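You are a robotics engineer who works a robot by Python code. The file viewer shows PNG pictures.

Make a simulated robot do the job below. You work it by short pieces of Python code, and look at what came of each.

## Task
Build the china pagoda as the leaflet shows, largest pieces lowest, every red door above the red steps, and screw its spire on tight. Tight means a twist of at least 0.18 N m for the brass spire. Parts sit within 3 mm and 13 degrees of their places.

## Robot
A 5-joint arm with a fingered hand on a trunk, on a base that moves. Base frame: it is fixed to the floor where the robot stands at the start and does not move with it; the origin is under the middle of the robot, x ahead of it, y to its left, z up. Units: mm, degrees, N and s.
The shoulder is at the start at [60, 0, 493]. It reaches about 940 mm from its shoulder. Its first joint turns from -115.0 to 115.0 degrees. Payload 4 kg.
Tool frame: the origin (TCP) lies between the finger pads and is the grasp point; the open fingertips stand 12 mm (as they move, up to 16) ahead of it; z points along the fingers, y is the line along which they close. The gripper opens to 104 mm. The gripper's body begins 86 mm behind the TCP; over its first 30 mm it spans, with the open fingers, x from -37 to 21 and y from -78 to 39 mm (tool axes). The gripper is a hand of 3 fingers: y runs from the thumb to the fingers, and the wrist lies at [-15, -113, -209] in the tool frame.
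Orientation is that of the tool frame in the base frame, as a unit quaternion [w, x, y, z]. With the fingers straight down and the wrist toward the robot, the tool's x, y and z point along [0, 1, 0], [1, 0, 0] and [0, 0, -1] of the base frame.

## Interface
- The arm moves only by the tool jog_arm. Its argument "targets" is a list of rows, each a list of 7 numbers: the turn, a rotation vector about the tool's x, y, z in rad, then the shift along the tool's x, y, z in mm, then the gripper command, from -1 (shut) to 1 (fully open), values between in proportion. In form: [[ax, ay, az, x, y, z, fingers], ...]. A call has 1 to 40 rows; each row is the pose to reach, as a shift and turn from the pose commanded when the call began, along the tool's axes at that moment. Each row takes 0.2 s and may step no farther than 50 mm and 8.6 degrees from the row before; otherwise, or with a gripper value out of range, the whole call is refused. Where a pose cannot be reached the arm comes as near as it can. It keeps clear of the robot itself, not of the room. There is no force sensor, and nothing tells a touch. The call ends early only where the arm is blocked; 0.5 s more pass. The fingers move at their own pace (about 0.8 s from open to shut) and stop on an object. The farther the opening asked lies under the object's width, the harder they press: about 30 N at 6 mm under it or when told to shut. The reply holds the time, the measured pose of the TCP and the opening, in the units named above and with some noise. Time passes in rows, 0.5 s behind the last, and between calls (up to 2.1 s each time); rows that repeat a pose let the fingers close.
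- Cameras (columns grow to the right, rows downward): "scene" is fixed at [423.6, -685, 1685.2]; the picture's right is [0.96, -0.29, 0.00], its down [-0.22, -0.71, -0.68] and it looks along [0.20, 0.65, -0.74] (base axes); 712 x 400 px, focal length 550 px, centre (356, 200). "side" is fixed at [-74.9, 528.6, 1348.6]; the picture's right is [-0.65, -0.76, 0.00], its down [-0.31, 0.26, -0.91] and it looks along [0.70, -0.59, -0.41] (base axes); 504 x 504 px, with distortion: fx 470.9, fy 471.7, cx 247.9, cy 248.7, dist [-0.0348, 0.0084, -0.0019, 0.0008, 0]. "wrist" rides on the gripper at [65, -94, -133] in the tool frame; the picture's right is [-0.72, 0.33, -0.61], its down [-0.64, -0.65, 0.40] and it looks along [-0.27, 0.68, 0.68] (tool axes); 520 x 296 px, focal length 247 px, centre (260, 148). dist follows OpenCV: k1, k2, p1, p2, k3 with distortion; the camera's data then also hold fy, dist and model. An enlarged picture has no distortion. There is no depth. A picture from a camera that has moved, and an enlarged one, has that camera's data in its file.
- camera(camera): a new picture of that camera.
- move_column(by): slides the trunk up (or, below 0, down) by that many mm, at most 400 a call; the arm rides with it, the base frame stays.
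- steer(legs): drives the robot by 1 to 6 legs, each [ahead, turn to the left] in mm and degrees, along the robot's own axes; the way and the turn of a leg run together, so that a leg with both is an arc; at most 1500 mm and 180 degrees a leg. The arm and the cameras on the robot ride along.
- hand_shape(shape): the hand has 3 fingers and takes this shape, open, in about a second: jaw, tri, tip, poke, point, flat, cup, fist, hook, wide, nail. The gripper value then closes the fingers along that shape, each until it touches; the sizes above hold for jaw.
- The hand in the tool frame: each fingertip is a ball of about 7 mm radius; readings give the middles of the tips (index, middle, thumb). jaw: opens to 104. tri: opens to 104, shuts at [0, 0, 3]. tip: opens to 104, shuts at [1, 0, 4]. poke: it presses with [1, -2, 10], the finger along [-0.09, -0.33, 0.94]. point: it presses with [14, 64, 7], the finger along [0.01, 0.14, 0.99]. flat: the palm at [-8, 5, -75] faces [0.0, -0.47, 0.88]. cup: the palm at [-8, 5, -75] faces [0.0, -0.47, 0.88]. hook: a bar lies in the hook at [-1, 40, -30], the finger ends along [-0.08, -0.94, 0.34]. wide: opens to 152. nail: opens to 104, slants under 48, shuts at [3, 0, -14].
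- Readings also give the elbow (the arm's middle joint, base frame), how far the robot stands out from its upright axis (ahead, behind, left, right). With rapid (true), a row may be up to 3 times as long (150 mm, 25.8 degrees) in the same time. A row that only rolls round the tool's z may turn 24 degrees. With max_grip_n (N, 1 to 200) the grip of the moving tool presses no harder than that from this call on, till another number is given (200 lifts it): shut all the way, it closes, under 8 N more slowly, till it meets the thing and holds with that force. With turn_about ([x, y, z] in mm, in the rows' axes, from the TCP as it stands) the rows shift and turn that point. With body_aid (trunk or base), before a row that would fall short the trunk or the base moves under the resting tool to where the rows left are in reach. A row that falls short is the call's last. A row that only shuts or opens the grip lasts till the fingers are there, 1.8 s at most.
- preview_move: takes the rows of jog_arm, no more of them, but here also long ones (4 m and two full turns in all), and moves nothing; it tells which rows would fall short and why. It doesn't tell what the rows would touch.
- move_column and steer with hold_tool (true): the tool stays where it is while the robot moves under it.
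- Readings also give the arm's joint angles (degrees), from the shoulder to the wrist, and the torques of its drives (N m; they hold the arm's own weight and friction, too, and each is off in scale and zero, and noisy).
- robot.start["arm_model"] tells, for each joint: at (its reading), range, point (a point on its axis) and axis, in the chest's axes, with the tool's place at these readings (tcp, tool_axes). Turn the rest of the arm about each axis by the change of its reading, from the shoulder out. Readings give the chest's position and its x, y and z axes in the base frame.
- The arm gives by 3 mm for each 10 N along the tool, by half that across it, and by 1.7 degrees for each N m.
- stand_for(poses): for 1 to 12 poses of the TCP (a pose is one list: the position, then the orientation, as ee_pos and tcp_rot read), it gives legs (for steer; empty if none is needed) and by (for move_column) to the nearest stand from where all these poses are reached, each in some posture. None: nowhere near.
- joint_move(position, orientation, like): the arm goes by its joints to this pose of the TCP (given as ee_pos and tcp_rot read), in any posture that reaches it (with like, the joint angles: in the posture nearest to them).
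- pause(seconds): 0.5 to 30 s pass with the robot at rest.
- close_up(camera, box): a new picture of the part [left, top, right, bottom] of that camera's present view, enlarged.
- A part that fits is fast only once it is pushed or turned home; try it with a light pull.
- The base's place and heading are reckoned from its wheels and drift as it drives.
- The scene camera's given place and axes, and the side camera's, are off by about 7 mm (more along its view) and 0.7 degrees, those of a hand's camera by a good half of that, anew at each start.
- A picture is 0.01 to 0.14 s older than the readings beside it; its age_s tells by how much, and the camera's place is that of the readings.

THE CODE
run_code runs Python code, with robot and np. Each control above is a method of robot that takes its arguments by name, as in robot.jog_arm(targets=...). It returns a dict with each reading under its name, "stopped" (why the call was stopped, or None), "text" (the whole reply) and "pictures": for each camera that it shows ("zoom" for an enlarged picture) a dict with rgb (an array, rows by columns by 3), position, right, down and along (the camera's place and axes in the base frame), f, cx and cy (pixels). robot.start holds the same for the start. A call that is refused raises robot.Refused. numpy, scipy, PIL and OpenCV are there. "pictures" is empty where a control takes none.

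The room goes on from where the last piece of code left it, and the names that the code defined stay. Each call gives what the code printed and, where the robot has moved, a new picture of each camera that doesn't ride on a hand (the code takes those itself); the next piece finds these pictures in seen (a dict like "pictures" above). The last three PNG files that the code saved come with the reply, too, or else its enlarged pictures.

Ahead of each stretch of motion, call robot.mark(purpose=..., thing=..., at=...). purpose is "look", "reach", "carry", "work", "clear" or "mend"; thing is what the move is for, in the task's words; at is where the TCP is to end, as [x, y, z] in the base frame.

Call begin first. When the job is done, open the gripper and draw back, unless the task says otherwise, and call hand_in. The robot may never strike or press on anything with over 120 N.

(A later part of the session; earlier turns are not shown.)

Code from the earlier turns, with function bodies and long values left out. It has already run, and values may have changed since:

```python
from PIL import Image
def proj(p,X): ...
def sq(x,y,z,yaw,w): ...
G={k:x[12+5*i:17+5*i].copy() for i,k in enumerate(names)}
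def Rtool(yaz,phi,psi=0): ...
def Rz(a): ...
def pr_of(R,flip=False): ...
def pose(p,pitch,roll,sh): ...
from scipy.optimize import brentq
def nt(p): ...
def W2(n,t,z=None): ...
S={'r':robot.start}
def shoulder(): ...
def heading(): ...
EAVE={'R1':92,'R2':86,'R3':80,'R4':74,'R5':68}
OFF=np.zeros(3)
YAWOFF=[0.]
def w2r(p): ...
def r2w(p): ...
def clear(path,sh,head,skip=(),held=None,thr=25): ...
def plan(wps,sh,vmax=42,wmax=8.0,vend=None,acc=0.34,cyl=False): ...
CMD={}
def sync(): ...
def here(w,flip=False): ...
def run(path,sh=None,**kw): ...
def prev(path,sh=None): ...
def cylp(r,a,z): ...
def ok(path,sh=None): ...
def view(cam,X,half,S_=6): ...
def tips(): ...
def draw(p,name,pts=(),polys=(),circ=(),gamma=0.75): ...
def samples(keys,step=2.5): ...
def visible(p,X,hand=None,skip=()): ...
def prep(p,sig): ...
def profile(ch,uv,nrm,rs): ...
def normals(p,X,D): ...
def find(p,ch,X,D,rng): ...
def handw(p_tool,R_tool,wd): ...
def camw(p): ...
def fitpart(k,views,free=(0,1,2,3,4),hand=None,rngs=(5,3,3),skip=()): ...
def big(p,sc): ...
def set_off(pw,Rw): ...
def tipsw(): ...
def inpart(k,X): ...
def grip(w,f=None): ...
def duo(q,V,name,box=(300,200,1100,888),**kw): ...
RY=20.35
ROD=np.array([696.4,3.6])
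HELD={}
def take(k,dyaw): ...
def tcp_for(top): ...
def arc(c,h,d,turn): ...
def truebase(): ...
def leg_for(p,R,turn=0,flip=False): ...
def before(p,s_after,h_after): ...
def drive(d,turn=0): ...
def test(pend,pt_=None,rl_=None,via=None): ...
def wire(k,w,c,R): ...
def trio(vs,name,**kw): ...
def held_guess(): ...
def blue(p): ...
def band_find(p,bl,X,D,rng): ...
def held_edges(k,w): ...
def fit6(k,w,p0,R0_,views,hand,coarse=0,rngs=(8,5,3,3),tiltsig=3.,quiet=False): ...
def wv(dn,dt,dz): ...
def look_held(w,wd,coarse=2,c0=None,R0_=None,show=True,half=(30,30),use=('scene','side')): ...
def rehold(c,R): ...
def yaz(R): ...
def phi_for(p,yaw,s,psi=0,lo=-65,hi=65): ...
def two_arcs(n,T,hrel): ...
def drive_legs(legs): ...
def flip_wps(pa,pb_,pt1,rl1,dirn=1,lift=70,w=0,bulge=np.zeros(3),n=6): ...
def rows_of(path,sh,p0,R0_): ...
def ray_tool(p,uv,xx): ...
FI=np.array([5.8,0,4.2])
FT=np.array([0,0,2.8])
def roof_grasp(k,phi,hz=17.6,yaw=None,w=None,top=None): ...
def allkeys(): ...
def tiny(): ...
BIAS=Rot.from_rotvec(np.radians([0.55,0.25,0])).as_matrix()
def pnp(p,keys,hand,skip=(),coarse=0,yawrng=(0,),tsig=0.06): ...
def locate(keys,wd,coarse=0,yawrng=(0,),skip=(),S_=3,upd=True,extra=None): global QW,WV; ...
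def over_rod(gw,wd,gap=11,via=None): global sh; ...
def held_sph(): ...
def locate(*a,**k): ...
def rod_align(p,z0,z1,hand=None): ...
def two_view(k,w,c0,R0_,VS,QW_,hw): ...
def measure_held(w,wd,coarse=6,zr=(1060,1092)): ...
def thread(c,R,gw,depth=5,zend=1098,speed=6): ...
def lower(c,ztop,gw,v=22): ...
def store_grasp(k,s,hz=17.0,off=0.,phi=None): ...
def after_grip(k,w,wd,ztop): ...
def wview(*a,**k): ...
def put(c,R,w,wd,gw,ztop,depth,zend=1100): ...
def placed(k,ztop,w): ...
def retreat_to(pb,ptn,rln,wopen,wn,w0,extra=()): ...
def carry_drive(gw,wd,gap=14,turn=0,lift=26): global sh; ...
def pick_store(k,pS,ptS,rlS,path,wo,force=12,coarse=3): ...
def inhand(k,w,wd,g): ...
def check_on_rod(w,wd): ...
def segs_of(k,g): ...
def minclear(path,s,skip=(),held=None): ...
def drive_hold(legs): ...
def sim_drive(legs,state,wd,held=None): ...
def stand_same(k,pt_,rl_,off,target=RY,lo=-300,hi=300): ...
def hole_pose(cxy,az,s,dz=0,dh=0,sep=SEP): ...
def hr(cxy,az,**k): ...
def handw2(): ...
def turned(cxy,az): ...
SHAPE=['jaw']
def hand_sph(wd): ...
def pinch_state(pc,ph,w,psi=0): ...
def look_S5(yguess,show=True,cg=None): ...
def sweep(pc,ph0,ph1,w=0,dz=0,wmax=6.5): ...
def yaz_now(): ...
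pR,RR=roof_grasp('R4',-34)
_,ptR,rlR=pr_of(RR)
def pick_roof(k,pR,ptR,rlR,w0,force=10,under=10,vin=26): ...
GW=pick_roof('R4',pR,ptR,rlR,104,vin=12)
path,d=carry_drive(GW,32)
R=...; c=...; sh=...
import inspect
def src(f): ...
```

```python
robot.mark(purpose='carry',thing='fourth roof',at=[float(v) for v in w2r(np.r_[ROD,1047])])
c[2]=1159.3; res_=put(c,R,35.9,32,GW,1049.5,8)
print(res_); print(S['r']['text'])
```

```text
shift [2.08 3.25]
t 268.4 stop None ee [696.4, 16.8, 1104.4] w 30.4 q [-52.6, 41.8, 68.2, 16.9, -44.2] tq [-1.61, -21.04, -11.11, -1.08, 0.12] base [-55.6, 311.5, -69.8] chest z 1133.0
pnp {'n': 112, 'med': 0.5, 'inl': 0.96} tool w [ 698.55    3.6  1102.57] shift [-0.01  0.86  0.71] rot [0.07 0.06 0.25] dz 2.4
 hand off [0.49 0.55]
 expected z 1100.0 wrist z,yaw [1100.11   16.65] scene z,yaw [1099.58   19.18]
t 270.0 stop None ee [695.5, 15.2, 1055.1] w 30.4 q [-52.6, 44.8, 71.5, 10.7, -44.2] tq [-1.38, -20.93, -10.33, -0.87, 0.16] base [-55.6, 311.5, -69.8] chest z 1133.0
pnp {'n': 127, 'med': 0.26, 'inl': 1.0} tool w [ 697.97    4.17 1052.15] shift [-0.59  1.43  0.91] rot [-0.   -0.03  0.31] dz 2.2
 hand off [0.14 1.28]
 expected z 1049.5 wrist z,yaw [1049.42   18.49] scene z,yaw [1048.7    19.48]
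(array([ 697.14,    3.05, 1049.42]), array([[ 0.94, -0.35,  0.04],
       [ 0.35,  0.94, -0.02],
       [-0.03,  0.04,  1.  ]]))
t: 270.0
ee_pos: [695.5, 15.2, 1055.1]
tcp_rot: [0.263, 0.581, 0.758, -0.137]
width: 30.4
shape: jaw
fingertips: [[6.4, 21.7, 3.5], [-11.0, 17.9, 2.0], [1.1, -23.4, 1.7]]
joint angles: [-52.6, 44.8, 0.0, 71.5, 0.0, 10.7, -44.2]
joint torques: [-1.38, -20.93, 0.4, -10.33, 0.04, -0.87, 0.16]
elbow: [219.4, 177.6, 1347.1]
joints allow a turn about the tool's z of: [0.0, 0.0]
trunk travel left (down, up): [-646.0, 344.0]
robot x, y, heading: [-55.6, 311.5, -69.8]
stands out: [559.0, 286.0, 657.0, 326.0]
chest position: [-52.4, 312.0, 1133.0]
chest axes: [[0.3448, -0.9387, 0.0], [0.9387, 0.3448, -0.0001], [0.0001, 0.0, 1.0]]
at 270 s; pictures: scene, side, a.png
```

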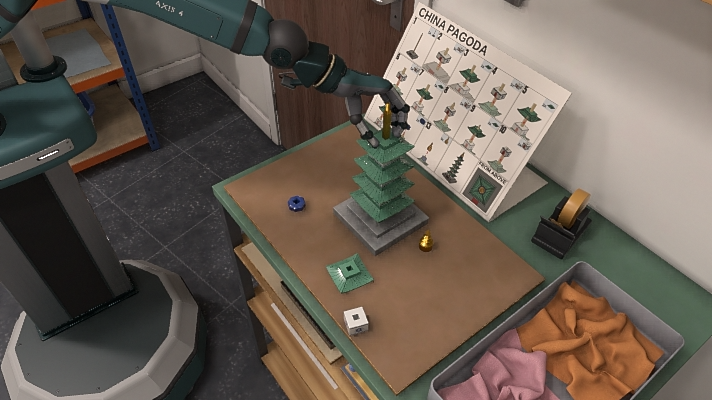

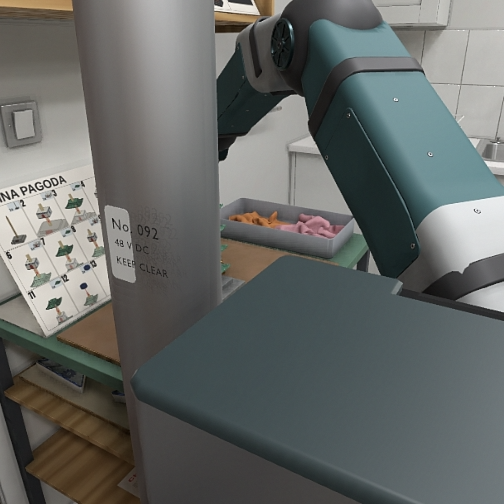

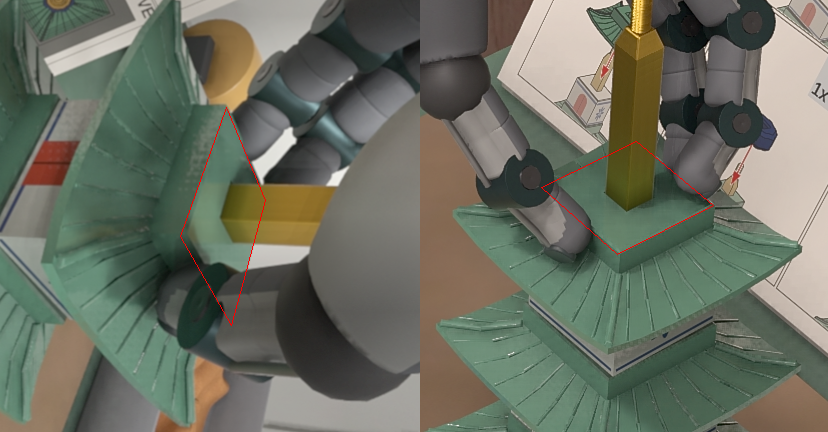

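```python
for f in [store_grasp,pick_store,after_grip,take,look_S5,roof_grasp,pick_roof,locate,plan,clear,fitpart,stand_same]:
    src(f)
print({k:np.round(v,1) for k,v in G.items()}); print(SHAPE, OFF, YAWOFF, nt(r2w(shoulder())))
```

```text
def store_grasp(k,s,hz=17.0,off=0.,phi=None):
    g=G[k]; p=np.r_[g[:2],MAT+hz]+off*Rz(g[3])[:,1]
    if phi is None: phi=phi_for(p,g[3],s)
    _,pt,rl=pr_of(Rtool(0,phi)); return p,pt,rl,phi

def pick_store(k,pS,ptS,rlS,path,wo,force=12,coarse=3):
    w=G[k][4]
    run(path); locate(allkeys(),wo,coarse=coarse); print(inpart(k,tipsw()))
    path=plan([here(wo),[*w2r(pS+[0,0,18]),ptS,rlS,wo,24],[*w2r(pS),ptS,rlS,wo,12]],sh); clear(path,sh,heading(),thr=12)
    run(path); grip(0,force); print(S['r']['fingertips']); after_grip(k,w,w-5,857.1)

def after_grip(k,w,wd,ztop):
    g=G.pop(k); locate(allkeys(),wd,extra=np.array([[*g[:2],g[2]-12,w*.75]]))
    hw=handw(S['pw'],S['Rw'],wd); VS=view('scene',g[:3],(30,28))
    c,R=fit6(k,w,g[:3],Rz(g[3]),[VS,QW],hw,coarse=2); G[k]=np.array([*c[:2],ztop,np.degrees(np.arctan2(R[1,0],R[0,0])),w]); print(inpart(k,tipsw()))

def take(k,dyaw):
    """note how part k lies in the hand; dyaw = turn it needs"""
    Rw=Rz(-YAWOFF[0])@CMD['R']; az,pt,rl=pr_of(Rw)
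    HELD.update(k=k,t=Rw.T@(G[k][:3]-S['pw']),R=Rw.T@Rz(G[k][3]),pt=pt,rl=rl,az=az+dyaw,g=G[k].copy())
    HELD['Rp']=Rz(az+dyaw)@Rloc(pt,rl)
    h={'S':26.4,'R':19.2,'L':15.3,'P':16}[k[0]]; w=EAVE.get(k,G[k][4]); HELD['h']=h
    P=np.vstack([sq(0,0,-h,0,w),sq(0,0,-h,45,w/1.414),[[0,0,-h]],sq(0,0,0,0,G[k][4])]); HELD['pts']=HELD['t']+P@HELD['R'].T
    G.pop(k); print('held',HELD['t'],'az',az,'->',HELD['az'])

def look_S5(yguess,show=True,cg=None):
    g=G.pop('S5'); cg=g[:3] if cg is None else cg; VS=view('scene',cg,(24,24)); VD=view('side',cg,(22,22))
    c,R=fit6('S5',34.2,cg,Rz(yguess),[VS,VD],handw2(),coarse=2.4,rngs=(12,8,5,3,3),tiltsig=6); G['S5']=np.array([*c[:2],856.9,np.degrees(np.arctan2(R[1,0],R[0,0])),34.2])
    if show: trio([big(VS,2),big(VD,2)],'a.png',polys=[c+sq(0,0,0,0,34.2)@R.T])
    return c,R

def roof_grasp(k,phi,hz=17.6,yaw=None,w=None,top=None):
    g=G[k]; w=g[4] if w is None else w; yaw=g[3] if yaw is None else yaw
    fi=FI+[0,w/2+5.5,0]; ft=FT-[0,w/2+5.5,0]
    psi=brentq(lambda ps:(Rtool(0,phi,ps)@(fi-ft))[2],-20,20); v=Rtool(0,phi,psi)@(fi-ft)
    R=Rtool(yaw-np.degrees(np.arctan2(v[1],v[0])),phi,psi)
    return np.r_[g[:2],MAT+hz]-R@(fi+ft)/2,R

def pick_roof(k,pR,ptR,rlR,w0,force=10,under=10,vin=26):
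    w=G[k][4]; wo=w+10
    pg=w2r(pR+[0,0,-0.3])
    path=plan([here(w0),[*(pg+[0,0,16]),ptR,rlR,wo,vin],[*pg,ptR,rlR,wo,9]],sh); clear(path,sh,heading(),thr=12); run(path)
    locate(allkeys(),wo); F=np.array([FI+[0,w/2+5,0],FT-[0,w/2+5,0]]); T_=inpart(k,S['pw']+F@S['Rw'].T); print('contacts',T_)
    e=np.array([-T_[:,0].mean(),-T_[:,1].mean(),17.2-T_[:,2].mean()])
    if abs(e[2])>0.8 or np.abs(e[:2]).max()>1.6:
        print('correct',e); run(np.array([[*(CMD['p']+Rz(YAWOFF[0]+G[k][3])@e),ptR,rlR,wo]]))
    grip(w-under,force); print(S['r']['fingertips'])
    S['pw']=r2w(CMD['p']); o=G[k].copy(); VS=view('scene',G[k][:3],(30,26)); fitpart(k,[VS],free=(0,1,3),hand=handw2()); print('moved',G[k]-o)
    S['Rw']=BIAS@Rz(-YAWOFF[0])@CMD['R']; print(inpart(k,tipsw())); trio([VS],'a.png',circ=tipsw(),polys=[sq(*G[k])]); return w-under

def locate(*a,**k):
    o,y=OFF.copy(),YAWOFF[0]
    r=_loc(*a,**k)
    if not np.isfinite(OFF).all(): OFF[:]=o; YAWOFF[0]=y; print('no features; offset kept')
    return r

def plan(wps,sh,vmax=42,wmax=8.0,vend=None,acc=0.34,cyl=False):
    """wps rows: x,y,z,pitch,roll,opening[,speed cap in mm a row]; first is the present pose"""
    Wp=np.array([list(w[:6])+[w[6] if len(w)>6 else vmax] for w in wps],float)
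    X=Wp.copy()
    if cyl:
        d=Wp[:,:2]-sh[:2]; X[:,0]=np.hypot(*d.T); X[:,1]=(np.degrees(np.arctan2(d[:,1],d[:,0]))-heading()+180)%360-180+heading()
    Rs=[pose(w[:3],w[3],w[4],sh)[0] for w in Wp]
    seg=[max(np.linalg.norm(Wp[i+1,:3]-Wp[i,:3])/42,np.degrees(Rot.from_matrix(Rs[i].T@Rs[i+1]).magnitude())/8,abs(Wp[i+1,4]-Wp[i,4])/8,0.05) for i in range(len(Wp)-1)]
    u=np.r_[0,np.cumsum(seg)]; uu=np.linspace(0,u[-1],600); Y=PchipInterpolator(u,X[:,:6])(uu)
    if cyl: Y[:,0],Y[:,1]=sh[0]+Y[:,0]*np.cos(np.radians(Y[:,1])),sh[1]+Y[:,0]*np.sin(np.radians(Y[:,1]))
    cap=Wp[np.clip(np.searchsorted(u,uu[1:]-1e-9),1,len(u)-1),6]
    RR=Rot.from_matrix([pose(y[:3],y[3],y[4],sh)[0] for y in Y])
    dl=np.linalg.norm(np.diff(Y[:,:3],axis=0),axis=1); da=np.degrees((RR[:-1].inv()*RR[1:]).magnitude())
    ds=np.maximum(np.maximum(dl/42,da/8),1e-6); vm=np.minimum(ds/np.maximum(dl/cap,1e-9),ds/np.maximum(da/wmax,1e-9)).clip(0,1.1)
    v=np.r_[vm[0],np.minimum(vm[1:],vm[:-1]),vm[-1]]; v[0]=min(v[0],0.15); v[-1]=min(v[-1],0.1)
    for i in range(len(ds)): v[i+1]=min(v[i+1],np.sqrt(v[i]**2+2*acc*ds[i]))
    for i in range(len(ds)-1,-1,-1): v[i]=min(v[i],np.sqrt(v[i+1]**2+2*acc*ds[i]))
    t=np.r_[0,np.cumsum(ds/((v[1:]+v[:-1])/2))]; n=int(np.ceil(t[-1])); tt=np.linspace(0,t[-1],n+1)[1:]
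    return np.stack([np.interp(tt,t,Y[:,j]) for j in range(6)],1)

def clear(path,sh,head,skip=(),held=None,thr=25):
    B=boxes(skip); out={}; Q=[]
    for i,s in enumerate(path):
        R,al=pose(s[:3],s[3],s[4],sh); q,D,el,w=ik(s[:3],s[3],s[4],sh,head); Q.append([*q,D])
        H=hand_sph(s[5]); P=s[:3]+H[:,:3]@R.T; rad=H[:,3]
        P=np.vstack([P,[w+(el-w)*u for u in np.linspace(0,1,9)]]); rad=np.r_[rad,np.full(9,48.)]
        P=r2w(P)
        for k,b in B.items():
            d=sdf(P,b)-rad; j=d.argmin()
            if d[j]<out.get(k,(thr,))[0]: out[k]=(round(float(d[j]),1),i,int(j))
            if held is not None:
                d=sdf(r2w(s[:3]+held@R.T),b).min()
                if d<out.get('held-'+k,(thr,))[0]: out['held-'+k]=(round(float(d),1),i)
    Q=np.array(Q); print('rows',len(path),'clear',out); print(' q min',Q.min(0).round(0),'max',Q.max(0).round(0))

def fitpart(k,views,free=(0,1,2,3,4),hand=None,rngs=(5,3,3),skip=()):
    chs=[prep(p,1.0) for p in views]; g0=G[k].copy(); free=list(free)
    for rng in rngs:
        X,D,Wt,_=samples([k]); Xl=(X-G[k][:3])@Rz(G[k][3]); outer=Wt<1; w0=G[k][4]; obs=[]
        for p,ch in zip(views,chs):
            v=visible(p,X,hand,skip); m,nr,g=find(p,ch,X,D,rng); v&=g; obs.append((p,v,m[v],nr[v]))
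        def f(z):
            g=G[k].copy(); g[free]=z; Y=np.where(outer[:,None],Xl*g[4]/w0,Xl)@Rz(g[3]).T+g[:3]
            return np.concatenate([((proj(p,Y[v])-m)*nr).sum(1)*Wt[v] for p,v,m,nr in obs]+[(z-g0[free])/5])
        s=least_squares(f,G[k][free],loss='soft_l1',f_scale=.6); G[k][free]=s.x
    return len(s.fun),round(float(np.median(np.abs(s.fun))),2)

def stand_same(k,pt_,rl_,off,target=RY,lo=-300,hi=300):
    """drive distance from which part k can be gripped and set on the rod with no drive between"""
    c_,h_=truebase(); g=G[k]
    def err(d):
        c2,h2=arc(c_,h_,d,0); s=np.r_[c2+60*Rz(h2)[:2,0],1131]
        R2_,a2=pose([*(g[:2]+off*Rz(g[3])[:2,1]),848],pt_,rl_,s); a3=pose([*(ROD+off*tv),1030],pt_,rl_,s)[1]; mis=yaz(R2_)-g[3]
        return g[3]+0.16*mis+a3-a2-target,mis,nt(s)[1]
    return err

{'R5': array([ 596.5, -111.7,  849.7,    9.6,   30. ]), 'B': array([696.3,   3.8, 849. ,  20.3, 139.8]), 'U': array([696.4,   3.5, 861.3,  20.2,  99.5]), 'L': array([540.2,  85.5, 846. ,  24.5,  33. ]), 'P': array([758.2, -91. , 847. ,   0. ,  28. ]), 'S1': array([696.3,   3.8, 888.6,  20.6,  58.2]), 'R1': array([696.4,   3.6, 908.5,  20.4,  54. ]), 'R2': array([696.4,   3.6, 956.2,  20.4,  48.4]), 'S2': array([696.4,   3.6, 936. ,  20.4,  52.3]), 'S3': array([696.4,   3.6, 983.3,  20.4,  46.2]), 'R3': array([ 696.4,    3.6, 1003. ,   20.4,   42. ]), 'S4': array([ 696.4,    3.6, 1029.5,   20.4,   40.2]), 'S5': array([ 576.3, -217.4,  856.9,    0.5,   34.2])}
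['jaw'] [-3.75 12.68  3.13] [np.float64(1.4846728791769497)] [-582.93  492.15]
at 270 s; pictures: none, as the robot has not moved
```

```python
placed('R4',1049.5,35.9)
sh=shoulder(); sw=r2w(sh); print(nt(sw),heading())
pS,ptS,rlS,phiS=store_grasp('S5',sw,hz=17.5,off=1.5); print(pS,ptS,rlS,phiS)
print(stand_same('S5',ptS,rlS,1.5)(0))
wo=34.2+12
pb=w2r(pS+[0,0,62])
p0=CMD['p'].copy()
path=retreat_to(pb,ptS,rlS,46,wo,GW,extra=[[*w2r(np.r_[W2(-120,30),1075]),HELD['pt'],HELD['rl'],wo]])
print(ok(path)); print(np.round(path,1))
```

```text
[-582.93  492.15] -69.83088317708655
[ 576.27 -215.88  848.2 ] 40.338529739399874 -50.2132507029417 -35.85415656999781
(np.float64(-0.8645135813701295), np.float64(-5.621151109702627e-05), np.float64(492.14843413495726))
rows 16 clear {'S4': (11.4, 0, 18), 'R4': (1.0, 0, 18), 'R4e': (2.5, 1, 18), 'rod': (14.0, 0, 18)}
 q min [-54.  25.  71.  -1. -50. 501.] max [-34.  58. 101.  12. -44. 609.]
every row is in reach
True
[[ 694.8   15.5 1054.4   37.1  -44.2   42. ]
 [ 694.8   15.5 1054.4   37.1  -44.2   46. ]
 [ 693.8   19.4 1066.1   37.1  -44.2   46. ]
 [ 688.8   28.5 1080.4   37.1  -44.2   46. ]
 [ 671.8   46.6 1093.1   37.1  -44.2   46. ]
 [ 635.4   47.8 1095.    37.1  -44.2   46. ]
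 [ 599.6   30.9 1089.6   37.1  -44.2   46.1]
 [ 571.3    4.8 1080.3   37.1  -44.2   46.2]
 [ 570.2  -30.9 1062.4   37.2  -44.5   46.2]
 [ 570.5  -64.  1039.8   37.6  -45.2   46.2]
 [ 571.3  -95.5 1015.    38.1  -46.1   46.2]
 [ 572.5 -125.8  988.8   38.6  -47.1   46.2]
 [ 574.2 -155.5  961.8   39.2  -48.2   46.2]
 [ 576.1 -181.8  936.9   39.8  -49.2   46.2]
 [ 577.5 -198.7  920.6   40.2  -49.9   46.2]
 [ 578.2 -206.2  913.3   40.3  -50.2   46.2]]
at 270 s; pictures: scene, side
```

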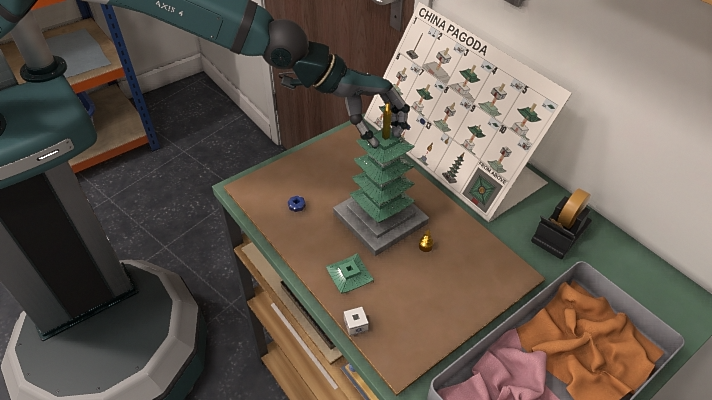

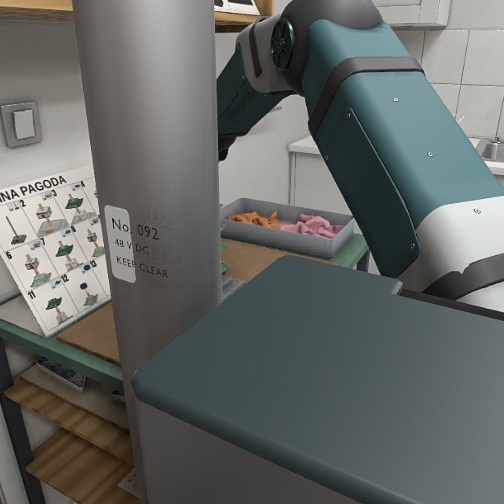

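```python
robot.mark(purpose='clear',thing='fourth roof',at=[float(v) for v in path[1,:3]])
run(path[:2])
robot.mark(purpose='reach',thing='fifth storey',at=[float(v) for v in w2r(pS)])
run(path[2:]); locate(allkeys(),wo,coarse=3); print(inpart('S5',tipsw()))
VS=view('scene',G['S5'][:3]+[0,0,15],(50,45)); VT=view('scene',np.r_[ROD,1040],(50,60))
trio([QW,VS,VT],'a.png',polys=[sq(*G['S5']),sq(*G['R4'])])
```

```text
t 271.4 stop None ee [695.7, 15.4, 1054.9] w 43.8 q [-52.6, 44.8, 71.4, 10.7, -44.2] tq [-0.07, -21.46, -11.09, -0.96, 0.06] base [-55.6, 311.5, -69.8] chest z 1133.0
t 274.7 stop None ee [579.7, -205.6, 913.7] w 44.7 q [-34.1, 57.9, 70.1, 2.1, -50.0] tq [-0.08, -23.35, -10.0, -0.95, 0.02] base [-55.6, 311.5, -69.8] chest z 1133.0
pnp {'n': 136, 'med': 0.67, 'inl': 0.91} tool w [ 578.25 -214.78  912.  ] shift [1.98 1.1  1.8 ] rot [-0.07 -0.04  0.26] dz 1.3
[[ 32.66   4.38  74.73]
 [ 32.05  -7.93  84.34]
 [-29.11   1.08  79.32]]
at 275 s; pictures: scene, side
```

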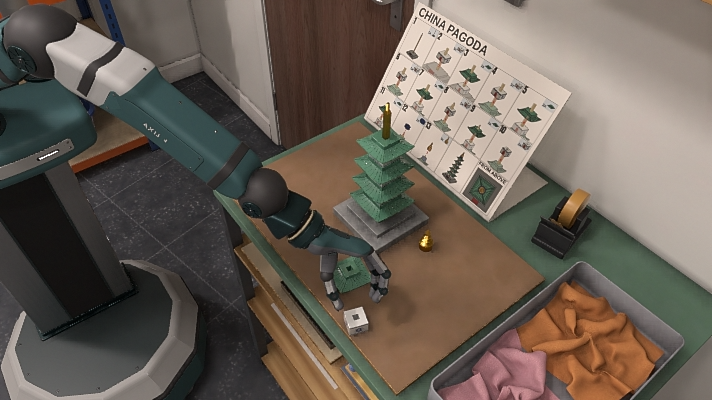

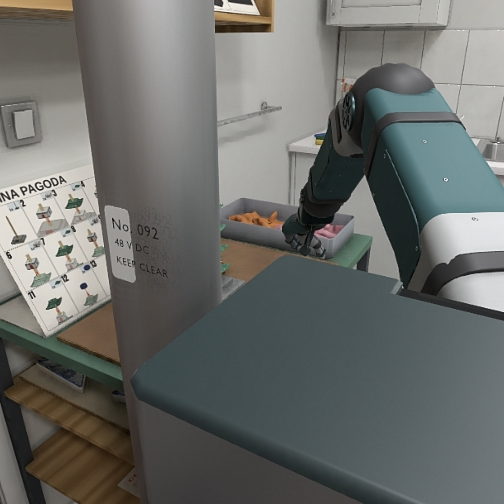

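```python
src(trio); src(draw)
im=draw(QW,None,polys=[sq(*G['S5']),sq(*G['R5'])]); print(im.size)
i2=draw(VS,None,polys=[sq(*G['S5'])]); i3=draw(VT,None,polys=[sq(*G['R4'])]); print(i2.size,i3.size)
o=Image.new('RGB',(max(im.size[0],i2.size[0]+i3.size[0]),im.size[1]+max(i2.size[1],i3.size[1]))); o.paste(im,(0,0)); o.paste(i2,(0,im.size[1])); o.paste(i3,(i2.size[0],im.size[1])); o.save('b.png')
```

```text
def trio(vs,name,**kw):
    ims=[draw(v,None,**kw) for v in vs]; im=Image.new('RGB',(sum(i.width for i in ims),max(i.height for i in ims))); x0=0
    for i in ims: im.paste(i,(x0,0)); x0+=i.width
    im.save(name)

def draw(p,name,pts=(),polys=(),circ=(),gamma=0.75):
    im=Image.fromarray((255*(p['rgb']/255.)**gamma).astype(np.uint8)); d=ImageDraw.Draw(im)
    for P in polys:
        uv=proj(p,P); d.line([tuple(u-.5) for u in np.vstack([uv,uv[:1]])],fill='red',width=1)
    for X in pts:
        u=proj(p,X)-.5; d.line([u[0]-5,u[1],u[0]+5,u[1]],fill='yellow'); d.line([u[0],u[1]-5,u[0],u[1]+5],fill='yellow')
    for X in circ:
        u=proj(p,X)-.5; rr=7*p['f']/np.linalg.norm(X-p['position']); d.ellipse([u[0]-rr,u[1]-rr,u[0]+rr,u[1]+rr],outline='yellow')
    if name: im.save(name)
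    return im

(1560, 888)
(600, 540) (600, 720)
at 275 s; pictures: b.png
```

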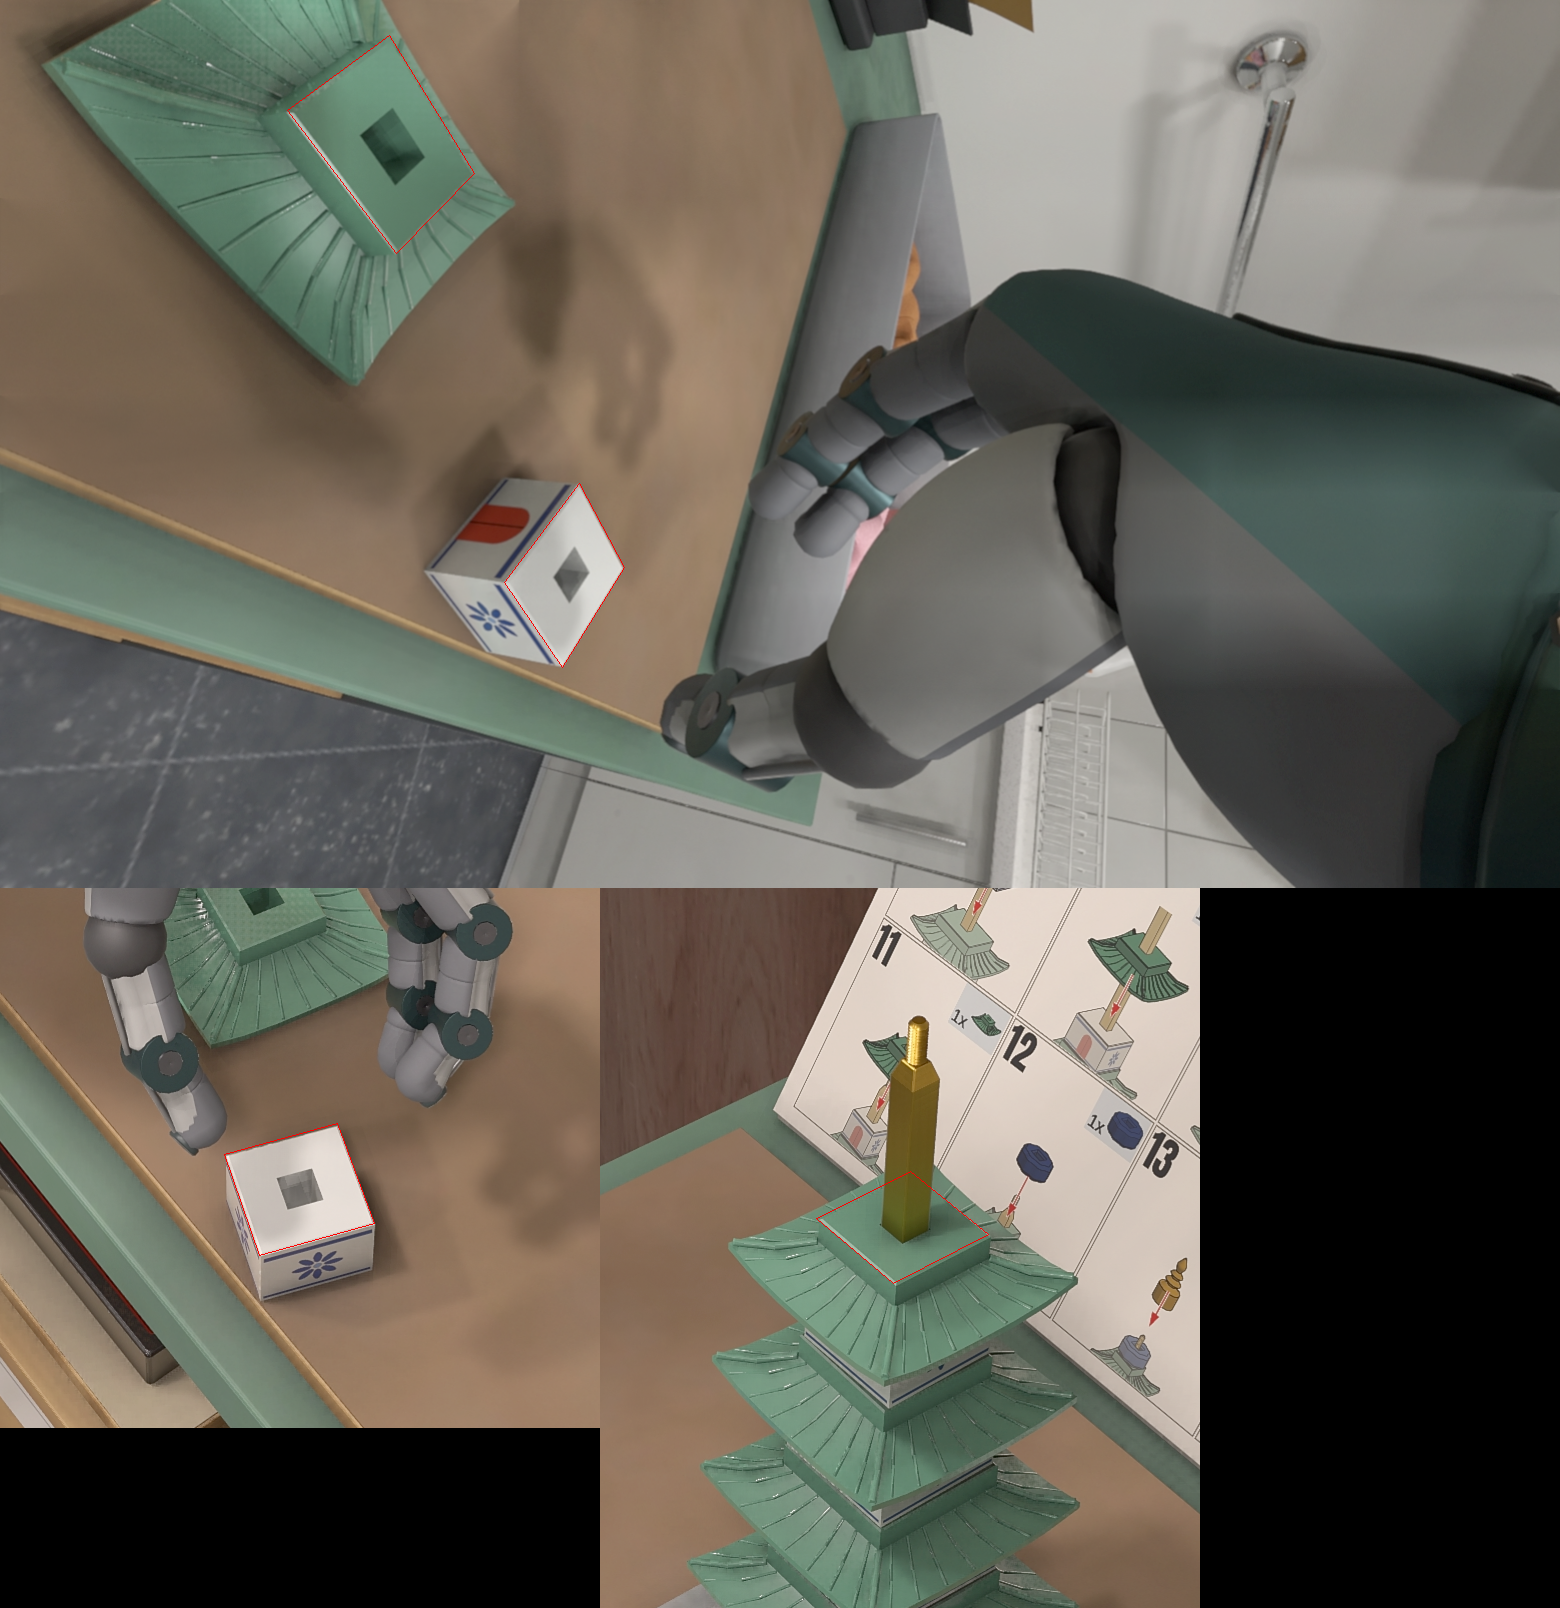

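```python
path=plan([here(wo),[*w2r(pS+[0,0,18]),ptS,rlS,wo,24],[*w2r(pS),ptS,rlS,wo,12]],sh); clear(path,sh,heading(),thr=12)
run(path); grip(0,12); print(S['r']['fingertips']); after_grip('S5',34.2,29.2,857.1); print(G['S5'])
VS=view('scene',G['S5'][:3],(34,30)); u=proj(QW,G['S5'][:3]).astype(int)
i1=draw(QW,None,polys=[sq(*G['S5'])],circ=tipsw()).crop((u[0]-250,u[1]-180,u[0]+200,u[1]+180)); i2=draw(VS,None,polys=[sq(*G['S5'])],circ=tipsw())
o=Image.new('RGB',(860,360)); o.paste(i1,(0,0)); o.paste(i2,(450,0)); o.save('b.png')
```

```text
rows 5 clear {'S5': (6.0, 4, 0), 'mat': (4.1, 4, 0)}
 q min [-34.  59.  68.  -3. -50. 610.] max [-34.  65.  71.   1. -50. 616.]
t 276.0 stop None ee [578.0, -206.5, 849.7] w 44.7 q [-34.0, 65.0, 68.0, -2.8, -50.1] tq [-0.13, -23.45, -9.67, -0.99, 0.09] base [-55.6, 311.5, -69.8] chest z 1133.0
t 277.1 stop None ee [578.1, -206.4, 849.9] w 30.2 q [-34.0, 65.0, 68.0, -2.8, -50.1] tq [0.08, -23.33, -9.86, -0.98, 0.05] base [-55.6, 311.5, -69.8] chest z 1132.9
[[6.2, 22.3, 3.5], [-11.0, 22.7, 4.4], [0.1, -21.8, 3.1]]
pnp {'n': 59, 'med': 0.76, 'inl': 0.66} tool w [ 574.06 -215.11  847.8 ] shift [-2.2   0.77 -0.4 ] rot [-0.    0.02  0.19] dz 1.7
fit6 n [67, 42] med 0.34 top z 857.2 nt [-190.95 -164.69] lean nt [ 0.3  -0.87] yaw 0.68
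[[ 21.52   5.31  10.56]
 [ 22.    -9.25  19.76]
 [-22.55   0.44  14.61]]
[ 574.83 -217.32  857.1     0.68   34.2 ]
at 277 s; pictures: scene, side, a.png, b.png
```

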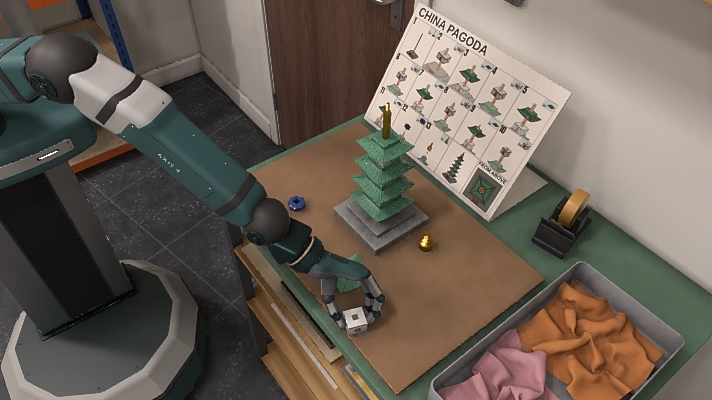

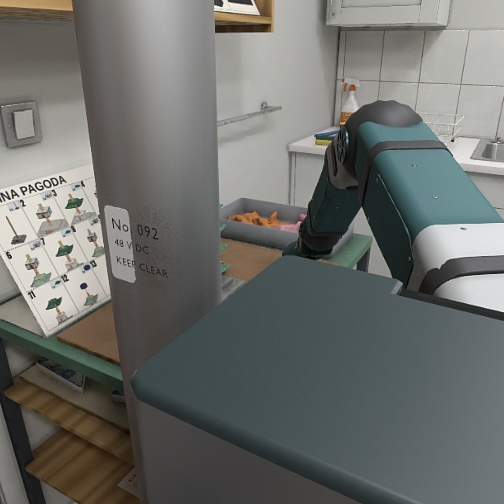

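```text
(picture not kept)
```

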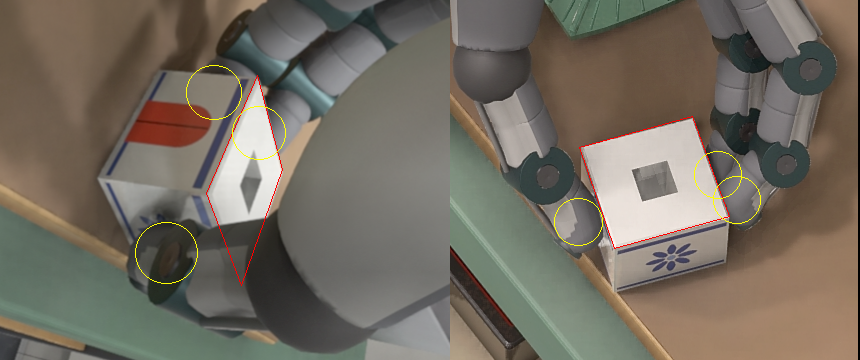

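```python
take('S5',RY-G['S5'][3]); HELD['h']=27
path=over_rod(0,29.2); print(ok(path)); print(np.round(path[:,:3],0))
```

```text
held [-7.24  0.74 -6.24] az -37.02988328123554 -> -17.355972152758547
yaw at rod 19.618539887006314
rows 16 clear {'mat': (16.3, 0, 0), 'held-mat': (12.5, 0), 'rod': (16.6, 14, 0), 'held-rod': (11.0, 13)}
 q min [-53.  39.  60.  -2. -50. 601.] max [-34.  63.  73.  30. -50. 639.]
every row is in reach
True
[[ 576. -207.  862.]
 [ 576. -207.  878.]
 [ 577. -205.  899.]
 [ 583. -195.  931.]
 [ 591. -179.  961.]
 [ 601. -161.  990.]
 [ 610. -144. 1020.]
 [ 617. -130. 1052.]
 [ 624. -116. 1084.]
 [ 632. -101. 1115.]
 [ 643.  -81. 1141.]
 [ 655.  -59. 1150.]
 [ 666.  -37. 1153.]
 [ 678.  -15. 1155.]
 [ 688.    5. 1156.]
 [ 694.   15. 1156.]]
at 277 s; pictures: scene, side
```

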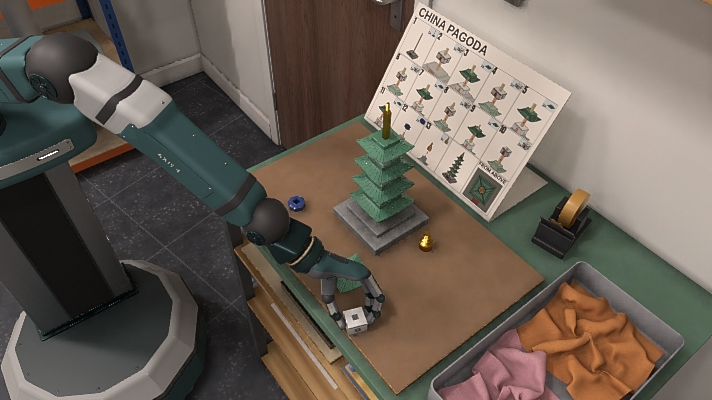

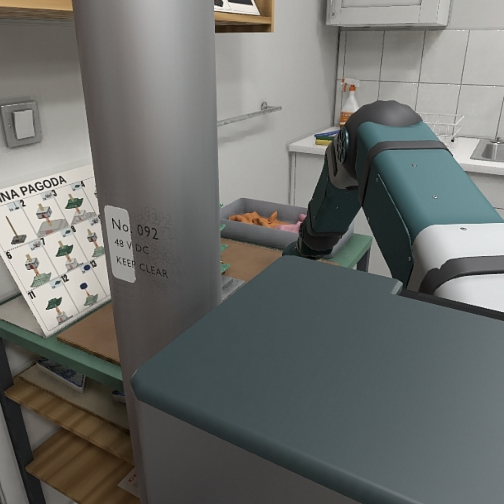

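```python
robot.mark(purpose='carry',thing='fifth storey',at=[float(v) for v in w2r(np.r_[ROD,1067])])
run(path); c,R=measure_held(34.2,29.2,coarse=4,zr=(1058,1100))
```

```text
t 280.8 stop None ee [695.3, 14.9, 1155.0] w 29.8 q [-52.8, 41.7, 58.7, 30.0, -50.1] tq [-0.28, -21.85, -11.58, -1.06, 0.11] base [-55.6, 311.5, -69.8] chest z 1133.0
pnp {'n': 119, 'med': 0.49, 'inl': 0.94} tool w [ 695.96    3.84 1154.57] shift [ 0.54 -1.22 -0.13] rot [ 0.05 -0.09 -0.27] dz 1.9
 rod edges [ 0.2  -0.07]
 rod edges [0.15 0.22]
fit6 n [43] med 0.18 top z 1164.8 nt [-0.55 -0.35] lean nt [0.53 0.51] yaw 19.28
fit6 n [103] med 0.38 top z 1164.8 nt [-1.29 -3.35] lean nt [0.61 0.64] yaw 18.39
 two views: nt [ 0.31 -1.58] z [1164.28 1163.1 ] lean [0.57 0.57] yaw 18.83
 tips in part [[ 22.7    4.06 -16.44]
 [ 21.66 -10.44  -6.65]
 [-21.41  -0.89 -13.08]]
at 281 s; pictures: scene, side, a.png
```

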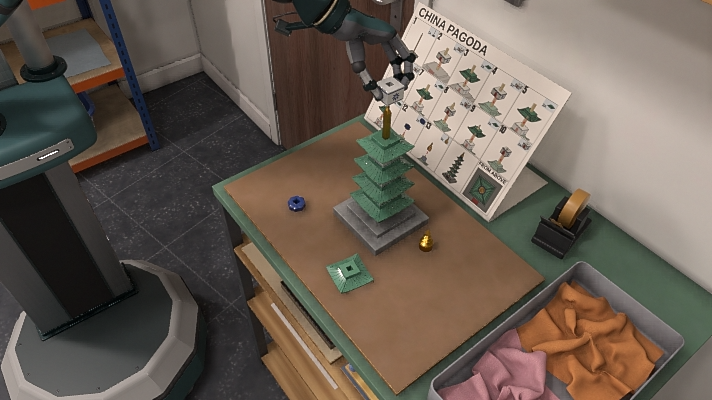

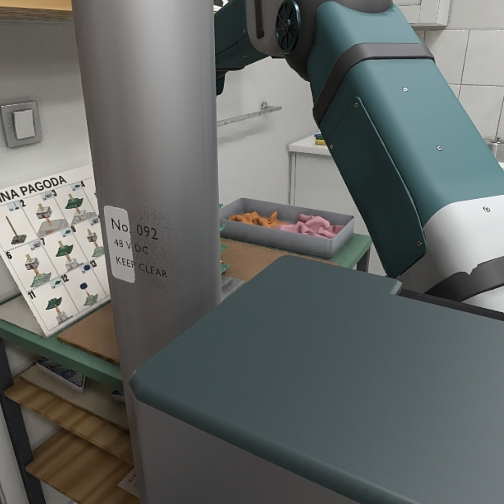

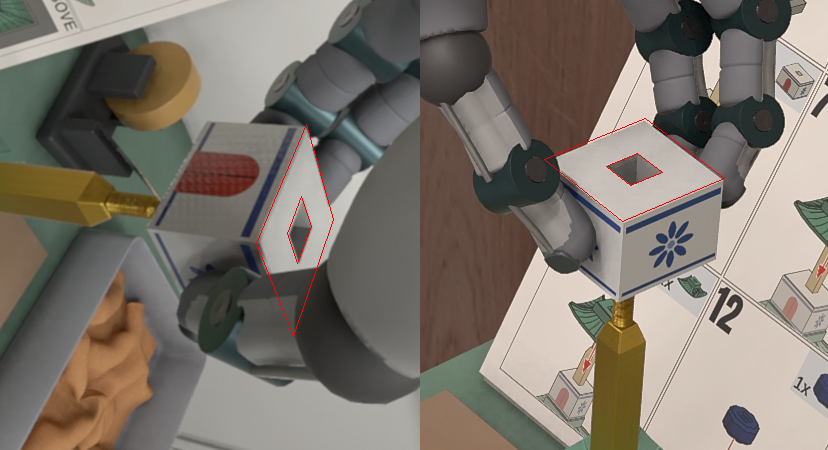

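```python
print(c); c[2]=1164.3; res_=put(c,R,34.2,29.2,0,1076.5,13,zend=1106); print(res_)
```

```text
[ 697.24    2.22 1163.69]
shift [0.12 1.21]
t 283.4 stop None ee [693.7, 18.1, 1099.2] w 29.9 q [-52.9, 43.3, 65.3, 21.8, -50.1] tq [0.02, -21.15, -10.81, -0.51, 0.08] base [-55.6, 311.5, -69.8] chest z 1133.0
pnp {'n': 175, 'med': 0.5, 'inl': 0.97} tool w [ 695.83    5.26 1096.26] shift [ 0.19  0.23 -0.01] rot [ 0.11 -0.08  0.21] dz 1.9
 hand off [0.38 0.17]
 expected z 1106.0 wrist z,yaw [1106.02   15.71] scene z,yaw [1104.4    16.92]
t 284.7 stop None ee [694.5, 16.9, 1068.6] w 30.0 q [-52.9, 44.8, 67.5, 18.1, -50.1] tq [-0.41, -20.83, -10.85, -0.68, 0.12] base [-55.6, 311.5, -69.8] chest z 1133.0
pnp {'n': 168, 'med': 0.44, 'inl': 0.95} tool w [ 696.09    5.95 1065.35] shift [ 0.45  0.93 -1.39] rot [-0.02 -0.07  0.04] dz 3.3
 hand off [0.88 0.75]
 expected z 1076.5 wrist z,yaw [1075.09   18.22] scene z,yaw [1074.73   17.22]
(array([ 696.93,    3.4 , 1075.09]), array([[ 0.95, -0.32,  0.01],
       [ 0.32,  0.95,  0.01],
       [-0.01, -0.01,  1.  ]]))
at 285 s; pictures: scene, side, a.png
```

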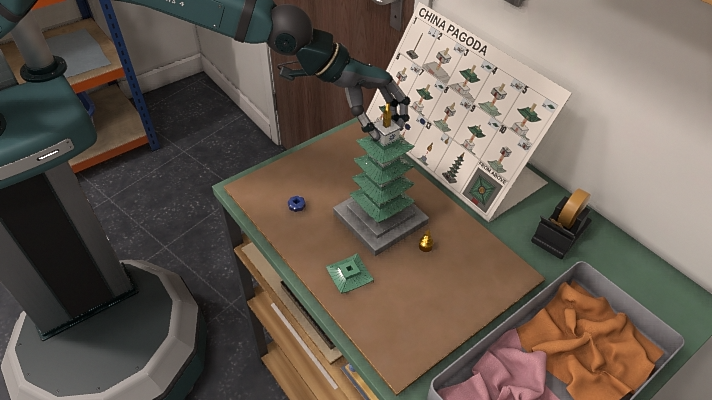

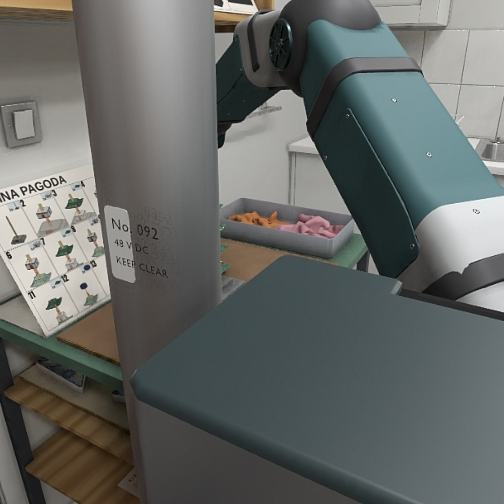

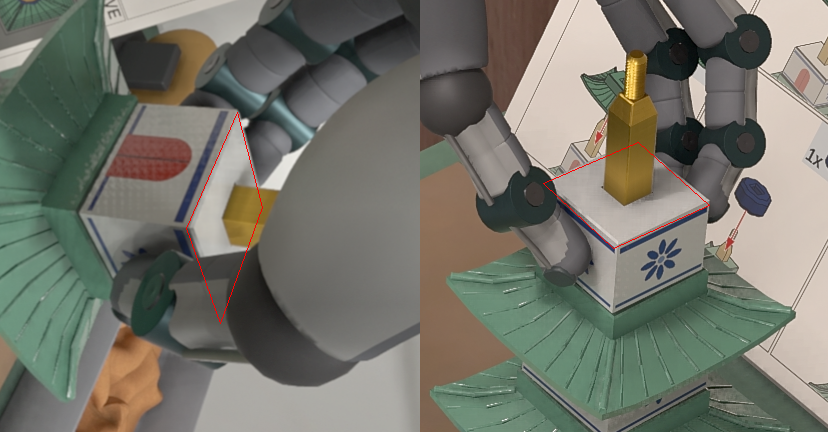

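```python
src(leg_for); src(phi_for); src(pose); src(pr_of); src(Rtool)
placed('S5',1075.8,34.2)
sh=shoulder(); sw=r2w(sh)
def err(phi):
    p,R=roof_grasp('R5',phi); az,pt,rl=pr_of(R); return (pose(p,pt,rl,sw)[1]-az+180)%360-180
for ph in (-45,-40,-35,-30,-25): print(ph,err(ph))
print(EAVE)
```

```text
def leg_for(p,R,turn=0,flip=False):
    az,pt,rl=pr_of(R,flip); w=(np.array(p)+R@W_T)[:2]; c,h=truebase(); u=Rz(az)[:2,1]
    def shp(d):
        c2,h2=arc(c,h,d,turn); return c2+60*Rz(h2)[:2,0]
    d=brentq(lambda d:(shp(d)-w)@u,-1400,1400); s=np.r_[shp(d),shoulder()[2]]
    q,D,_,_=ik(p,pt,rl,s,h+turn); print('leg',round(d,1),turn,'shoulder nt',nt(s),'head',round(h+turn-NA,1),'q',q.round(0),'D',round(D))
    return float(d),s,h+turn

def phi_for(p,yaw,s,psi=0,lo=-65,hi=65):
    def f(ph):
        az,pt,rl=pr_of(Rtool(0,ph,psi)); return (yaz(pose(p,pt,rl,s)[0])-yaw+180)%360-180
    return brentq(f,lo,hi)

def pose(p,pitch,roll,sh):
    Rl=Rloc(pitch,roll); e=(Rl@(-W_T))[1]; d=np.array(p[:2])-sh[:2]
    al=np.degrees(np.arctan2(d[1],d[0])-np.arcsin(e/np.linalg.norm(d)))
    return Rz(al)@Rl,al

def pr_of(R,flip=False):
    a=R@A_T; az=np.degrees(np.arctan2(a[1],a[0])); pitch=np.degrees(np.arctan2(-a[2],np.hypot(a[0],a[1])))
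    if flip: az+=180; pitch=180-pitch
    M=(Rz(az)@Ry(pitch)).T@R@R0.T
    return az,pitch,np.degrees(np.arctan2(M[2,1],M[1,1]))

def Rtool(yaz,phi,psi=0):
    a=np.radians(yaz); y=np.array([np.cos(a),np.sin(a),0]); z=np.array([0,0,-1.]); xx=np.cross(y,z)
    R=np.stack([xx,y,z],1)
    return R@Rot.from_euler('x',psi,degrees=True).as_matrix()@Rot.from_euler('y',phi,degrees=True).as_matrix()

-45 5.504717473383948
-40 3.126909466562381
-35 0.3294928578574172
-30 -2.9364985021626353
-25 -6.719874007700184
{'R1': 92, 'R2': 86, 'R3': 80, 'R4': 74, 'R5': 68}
at 285 s; pictures: none, as the robot has not moved
```

```python
phR=brentq(err,-45,-25); pR,RR=roof_grasp('R5',phR); azR,ptR,rlR=pr_of(RR); print(phR,pR,azR,ptR,rlR)
a3=pose(np.r_[ROD+(pR[:2]-G['R5'][:2]),1100],ptR,rlR,sw)[1]; print('yaw at rod',G['R5'][3]+a3-azR)
wo=40
pb=w2r(pR+[0,0,52])
path=retreat_to(pb,ptR,rlR,46,wo,0,extra=[[*w2r(np.r_[W2(-125,25),1070]),HELD['pt'],HELD['rl'],43]])
print(ok(path)); print(np.round(path,1))
```

```text
-34.45963570909632 [ 596.01 -112.15  852.8 ] -29.969613741638696 36.157496942245096 -44.166238651349374
yaw at rod 20.869552515981432
rows 14 clear {'S4': (24.8, 0, 0), 'R4': (7.7, 0, 0), 'R4e': (16.1, 1, 0), 'S5': (3.5, 0, 9), 'rod': (15.8, 0, 0)}
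 q min [-55.  26.  68. -12. -50. 512.] max [-41.  52.  98.  20. -44. 617.]
every row is in reach
True
[[ 693.3   16.1 1068.6   40.3  -50.2   42. ]
 [ 693.3   16.1 1068.6   40.3  -50.2   46. ]
 [ 692.2   20.3 1081.    40.3  -50.2   46. ]
 [ 686.4   30.3 1095.7   40.3  -50.2   46. ]
 [ 667.    49.6 1108.6   40.3  -50.2   46. ]
 [ 628.5   45.1 1106.3   40.3  -50.2   45.6]
 [ 594.4   24.  1094.5   40.3  -50.2   44.5]
 [ 569.7   -3.5 1075.9   40.3  -50.2   43.2]
 [ 569.1  -31.9 1045.4   40.   -49.8   42.1]
 [ 571.7  -54.8 1010.4   39.2  -48.6   41.3]
 [ 577.4  -74.1  973.7   38.2  -47.1   40.7]
 [ 585.8  -89.9  939.2   37.1  -45.6   40.3]
 [ 592.8  -99.3  916.6   36.5  -44.6   40.1]
 [ 596.4 -103.3  906.7   36.2  -44.2   40. ]]
at 285 s; pictures: scene, side
```

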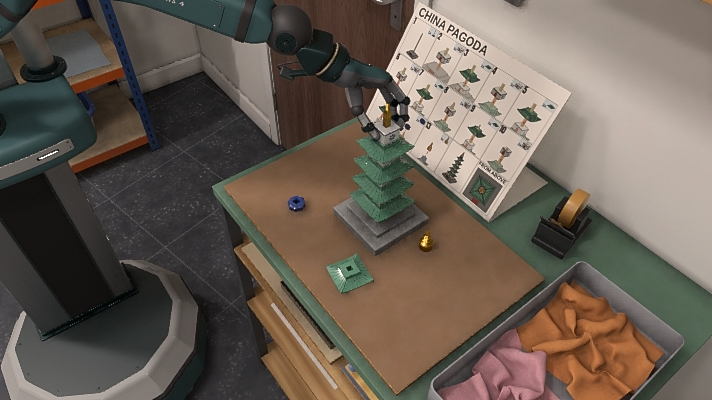

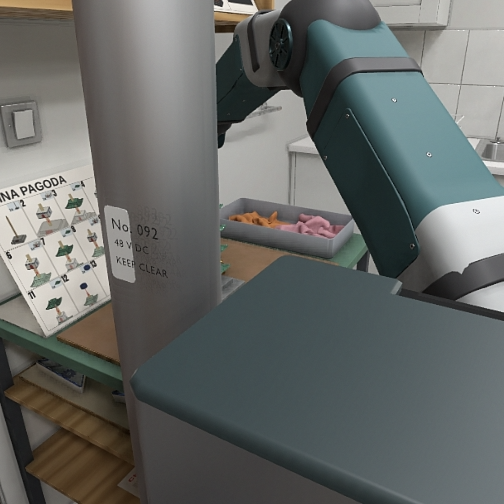

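```python
robot.mark(purpose='clear',thing='fifth storey',at=[float(v) for v in path[1,:3]])
run(path[:2])
robot.mark(purpose='reach',thing='fifth roof',at=[float(v) for v in w2r(pR)])
run(path[2:]); locate(allkeys(),wo,coarse=3); print(inpart('R5',tipsw()))
def combo(ims,name='b.png'):
    o=Image.new('RGB',(sum(i.width for i in ims),max(i.height for i in ims))); x=0
    for i in ims: o.paste(i,(x,0)); x+=i.width
    o.save(name)
VT=view('scene',np.r_[ROD,1080],(34,40))
combo([draw(QW,None,polys=[sq(*G['R5']),sq(*G['B']),sq(*G['U'])]).resize((780,444)),draw(VT,None,polys=[sq(*G['S5'])])])
```

```text
t 286.2 stop None ee [694.5, 17.0, 1068.8] w 44.5 q [-52.9, 44.8, 67.5, 18.1, -50.1] tq [-0.01, -21.2, -11.21, -0.92, 0.05] base [-55.6, 311.5, -69.8] chest z 1133.0
t 289.2 stop None ee [597.4, -103.2, 906.4] w 39.7 q [-41.2, 52.1, 85.7, -11.8, -44.1] tq [-0.44, -21.81, -8.92, -1.06, 0.02] base [-55.6, 311.5, -69.8] chest z 1133.0
pnp {'n': 217, 'med': 0.24, 'inl': 0.97} tool w [ 596.4  -112.26  904.57] shift [ 0.39 -0.1  -0.23] rot [-0.02 -0.05 -0.03] dz 2.1
[[ 27.47  -0.15  70.92]
 [ 25.77 -14.44  80.37]
 [-28.31   1.2   68.45]]
at 289 s; pictures: scene, side, a.png, b.png
```

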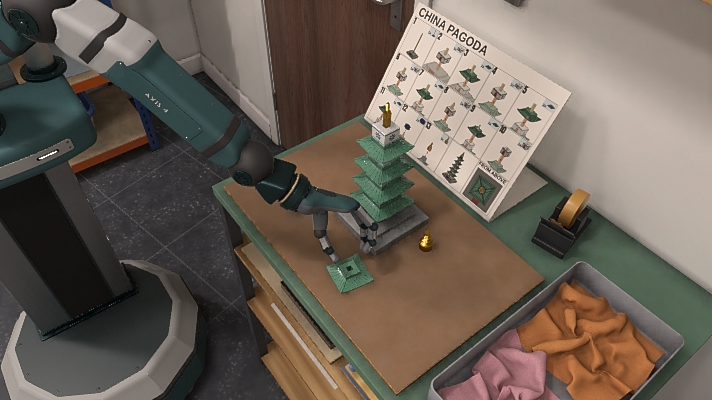

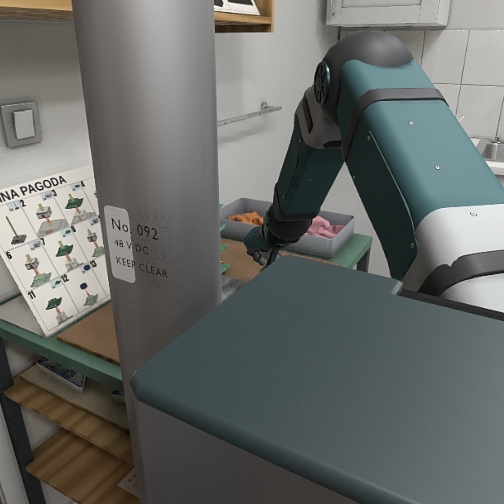

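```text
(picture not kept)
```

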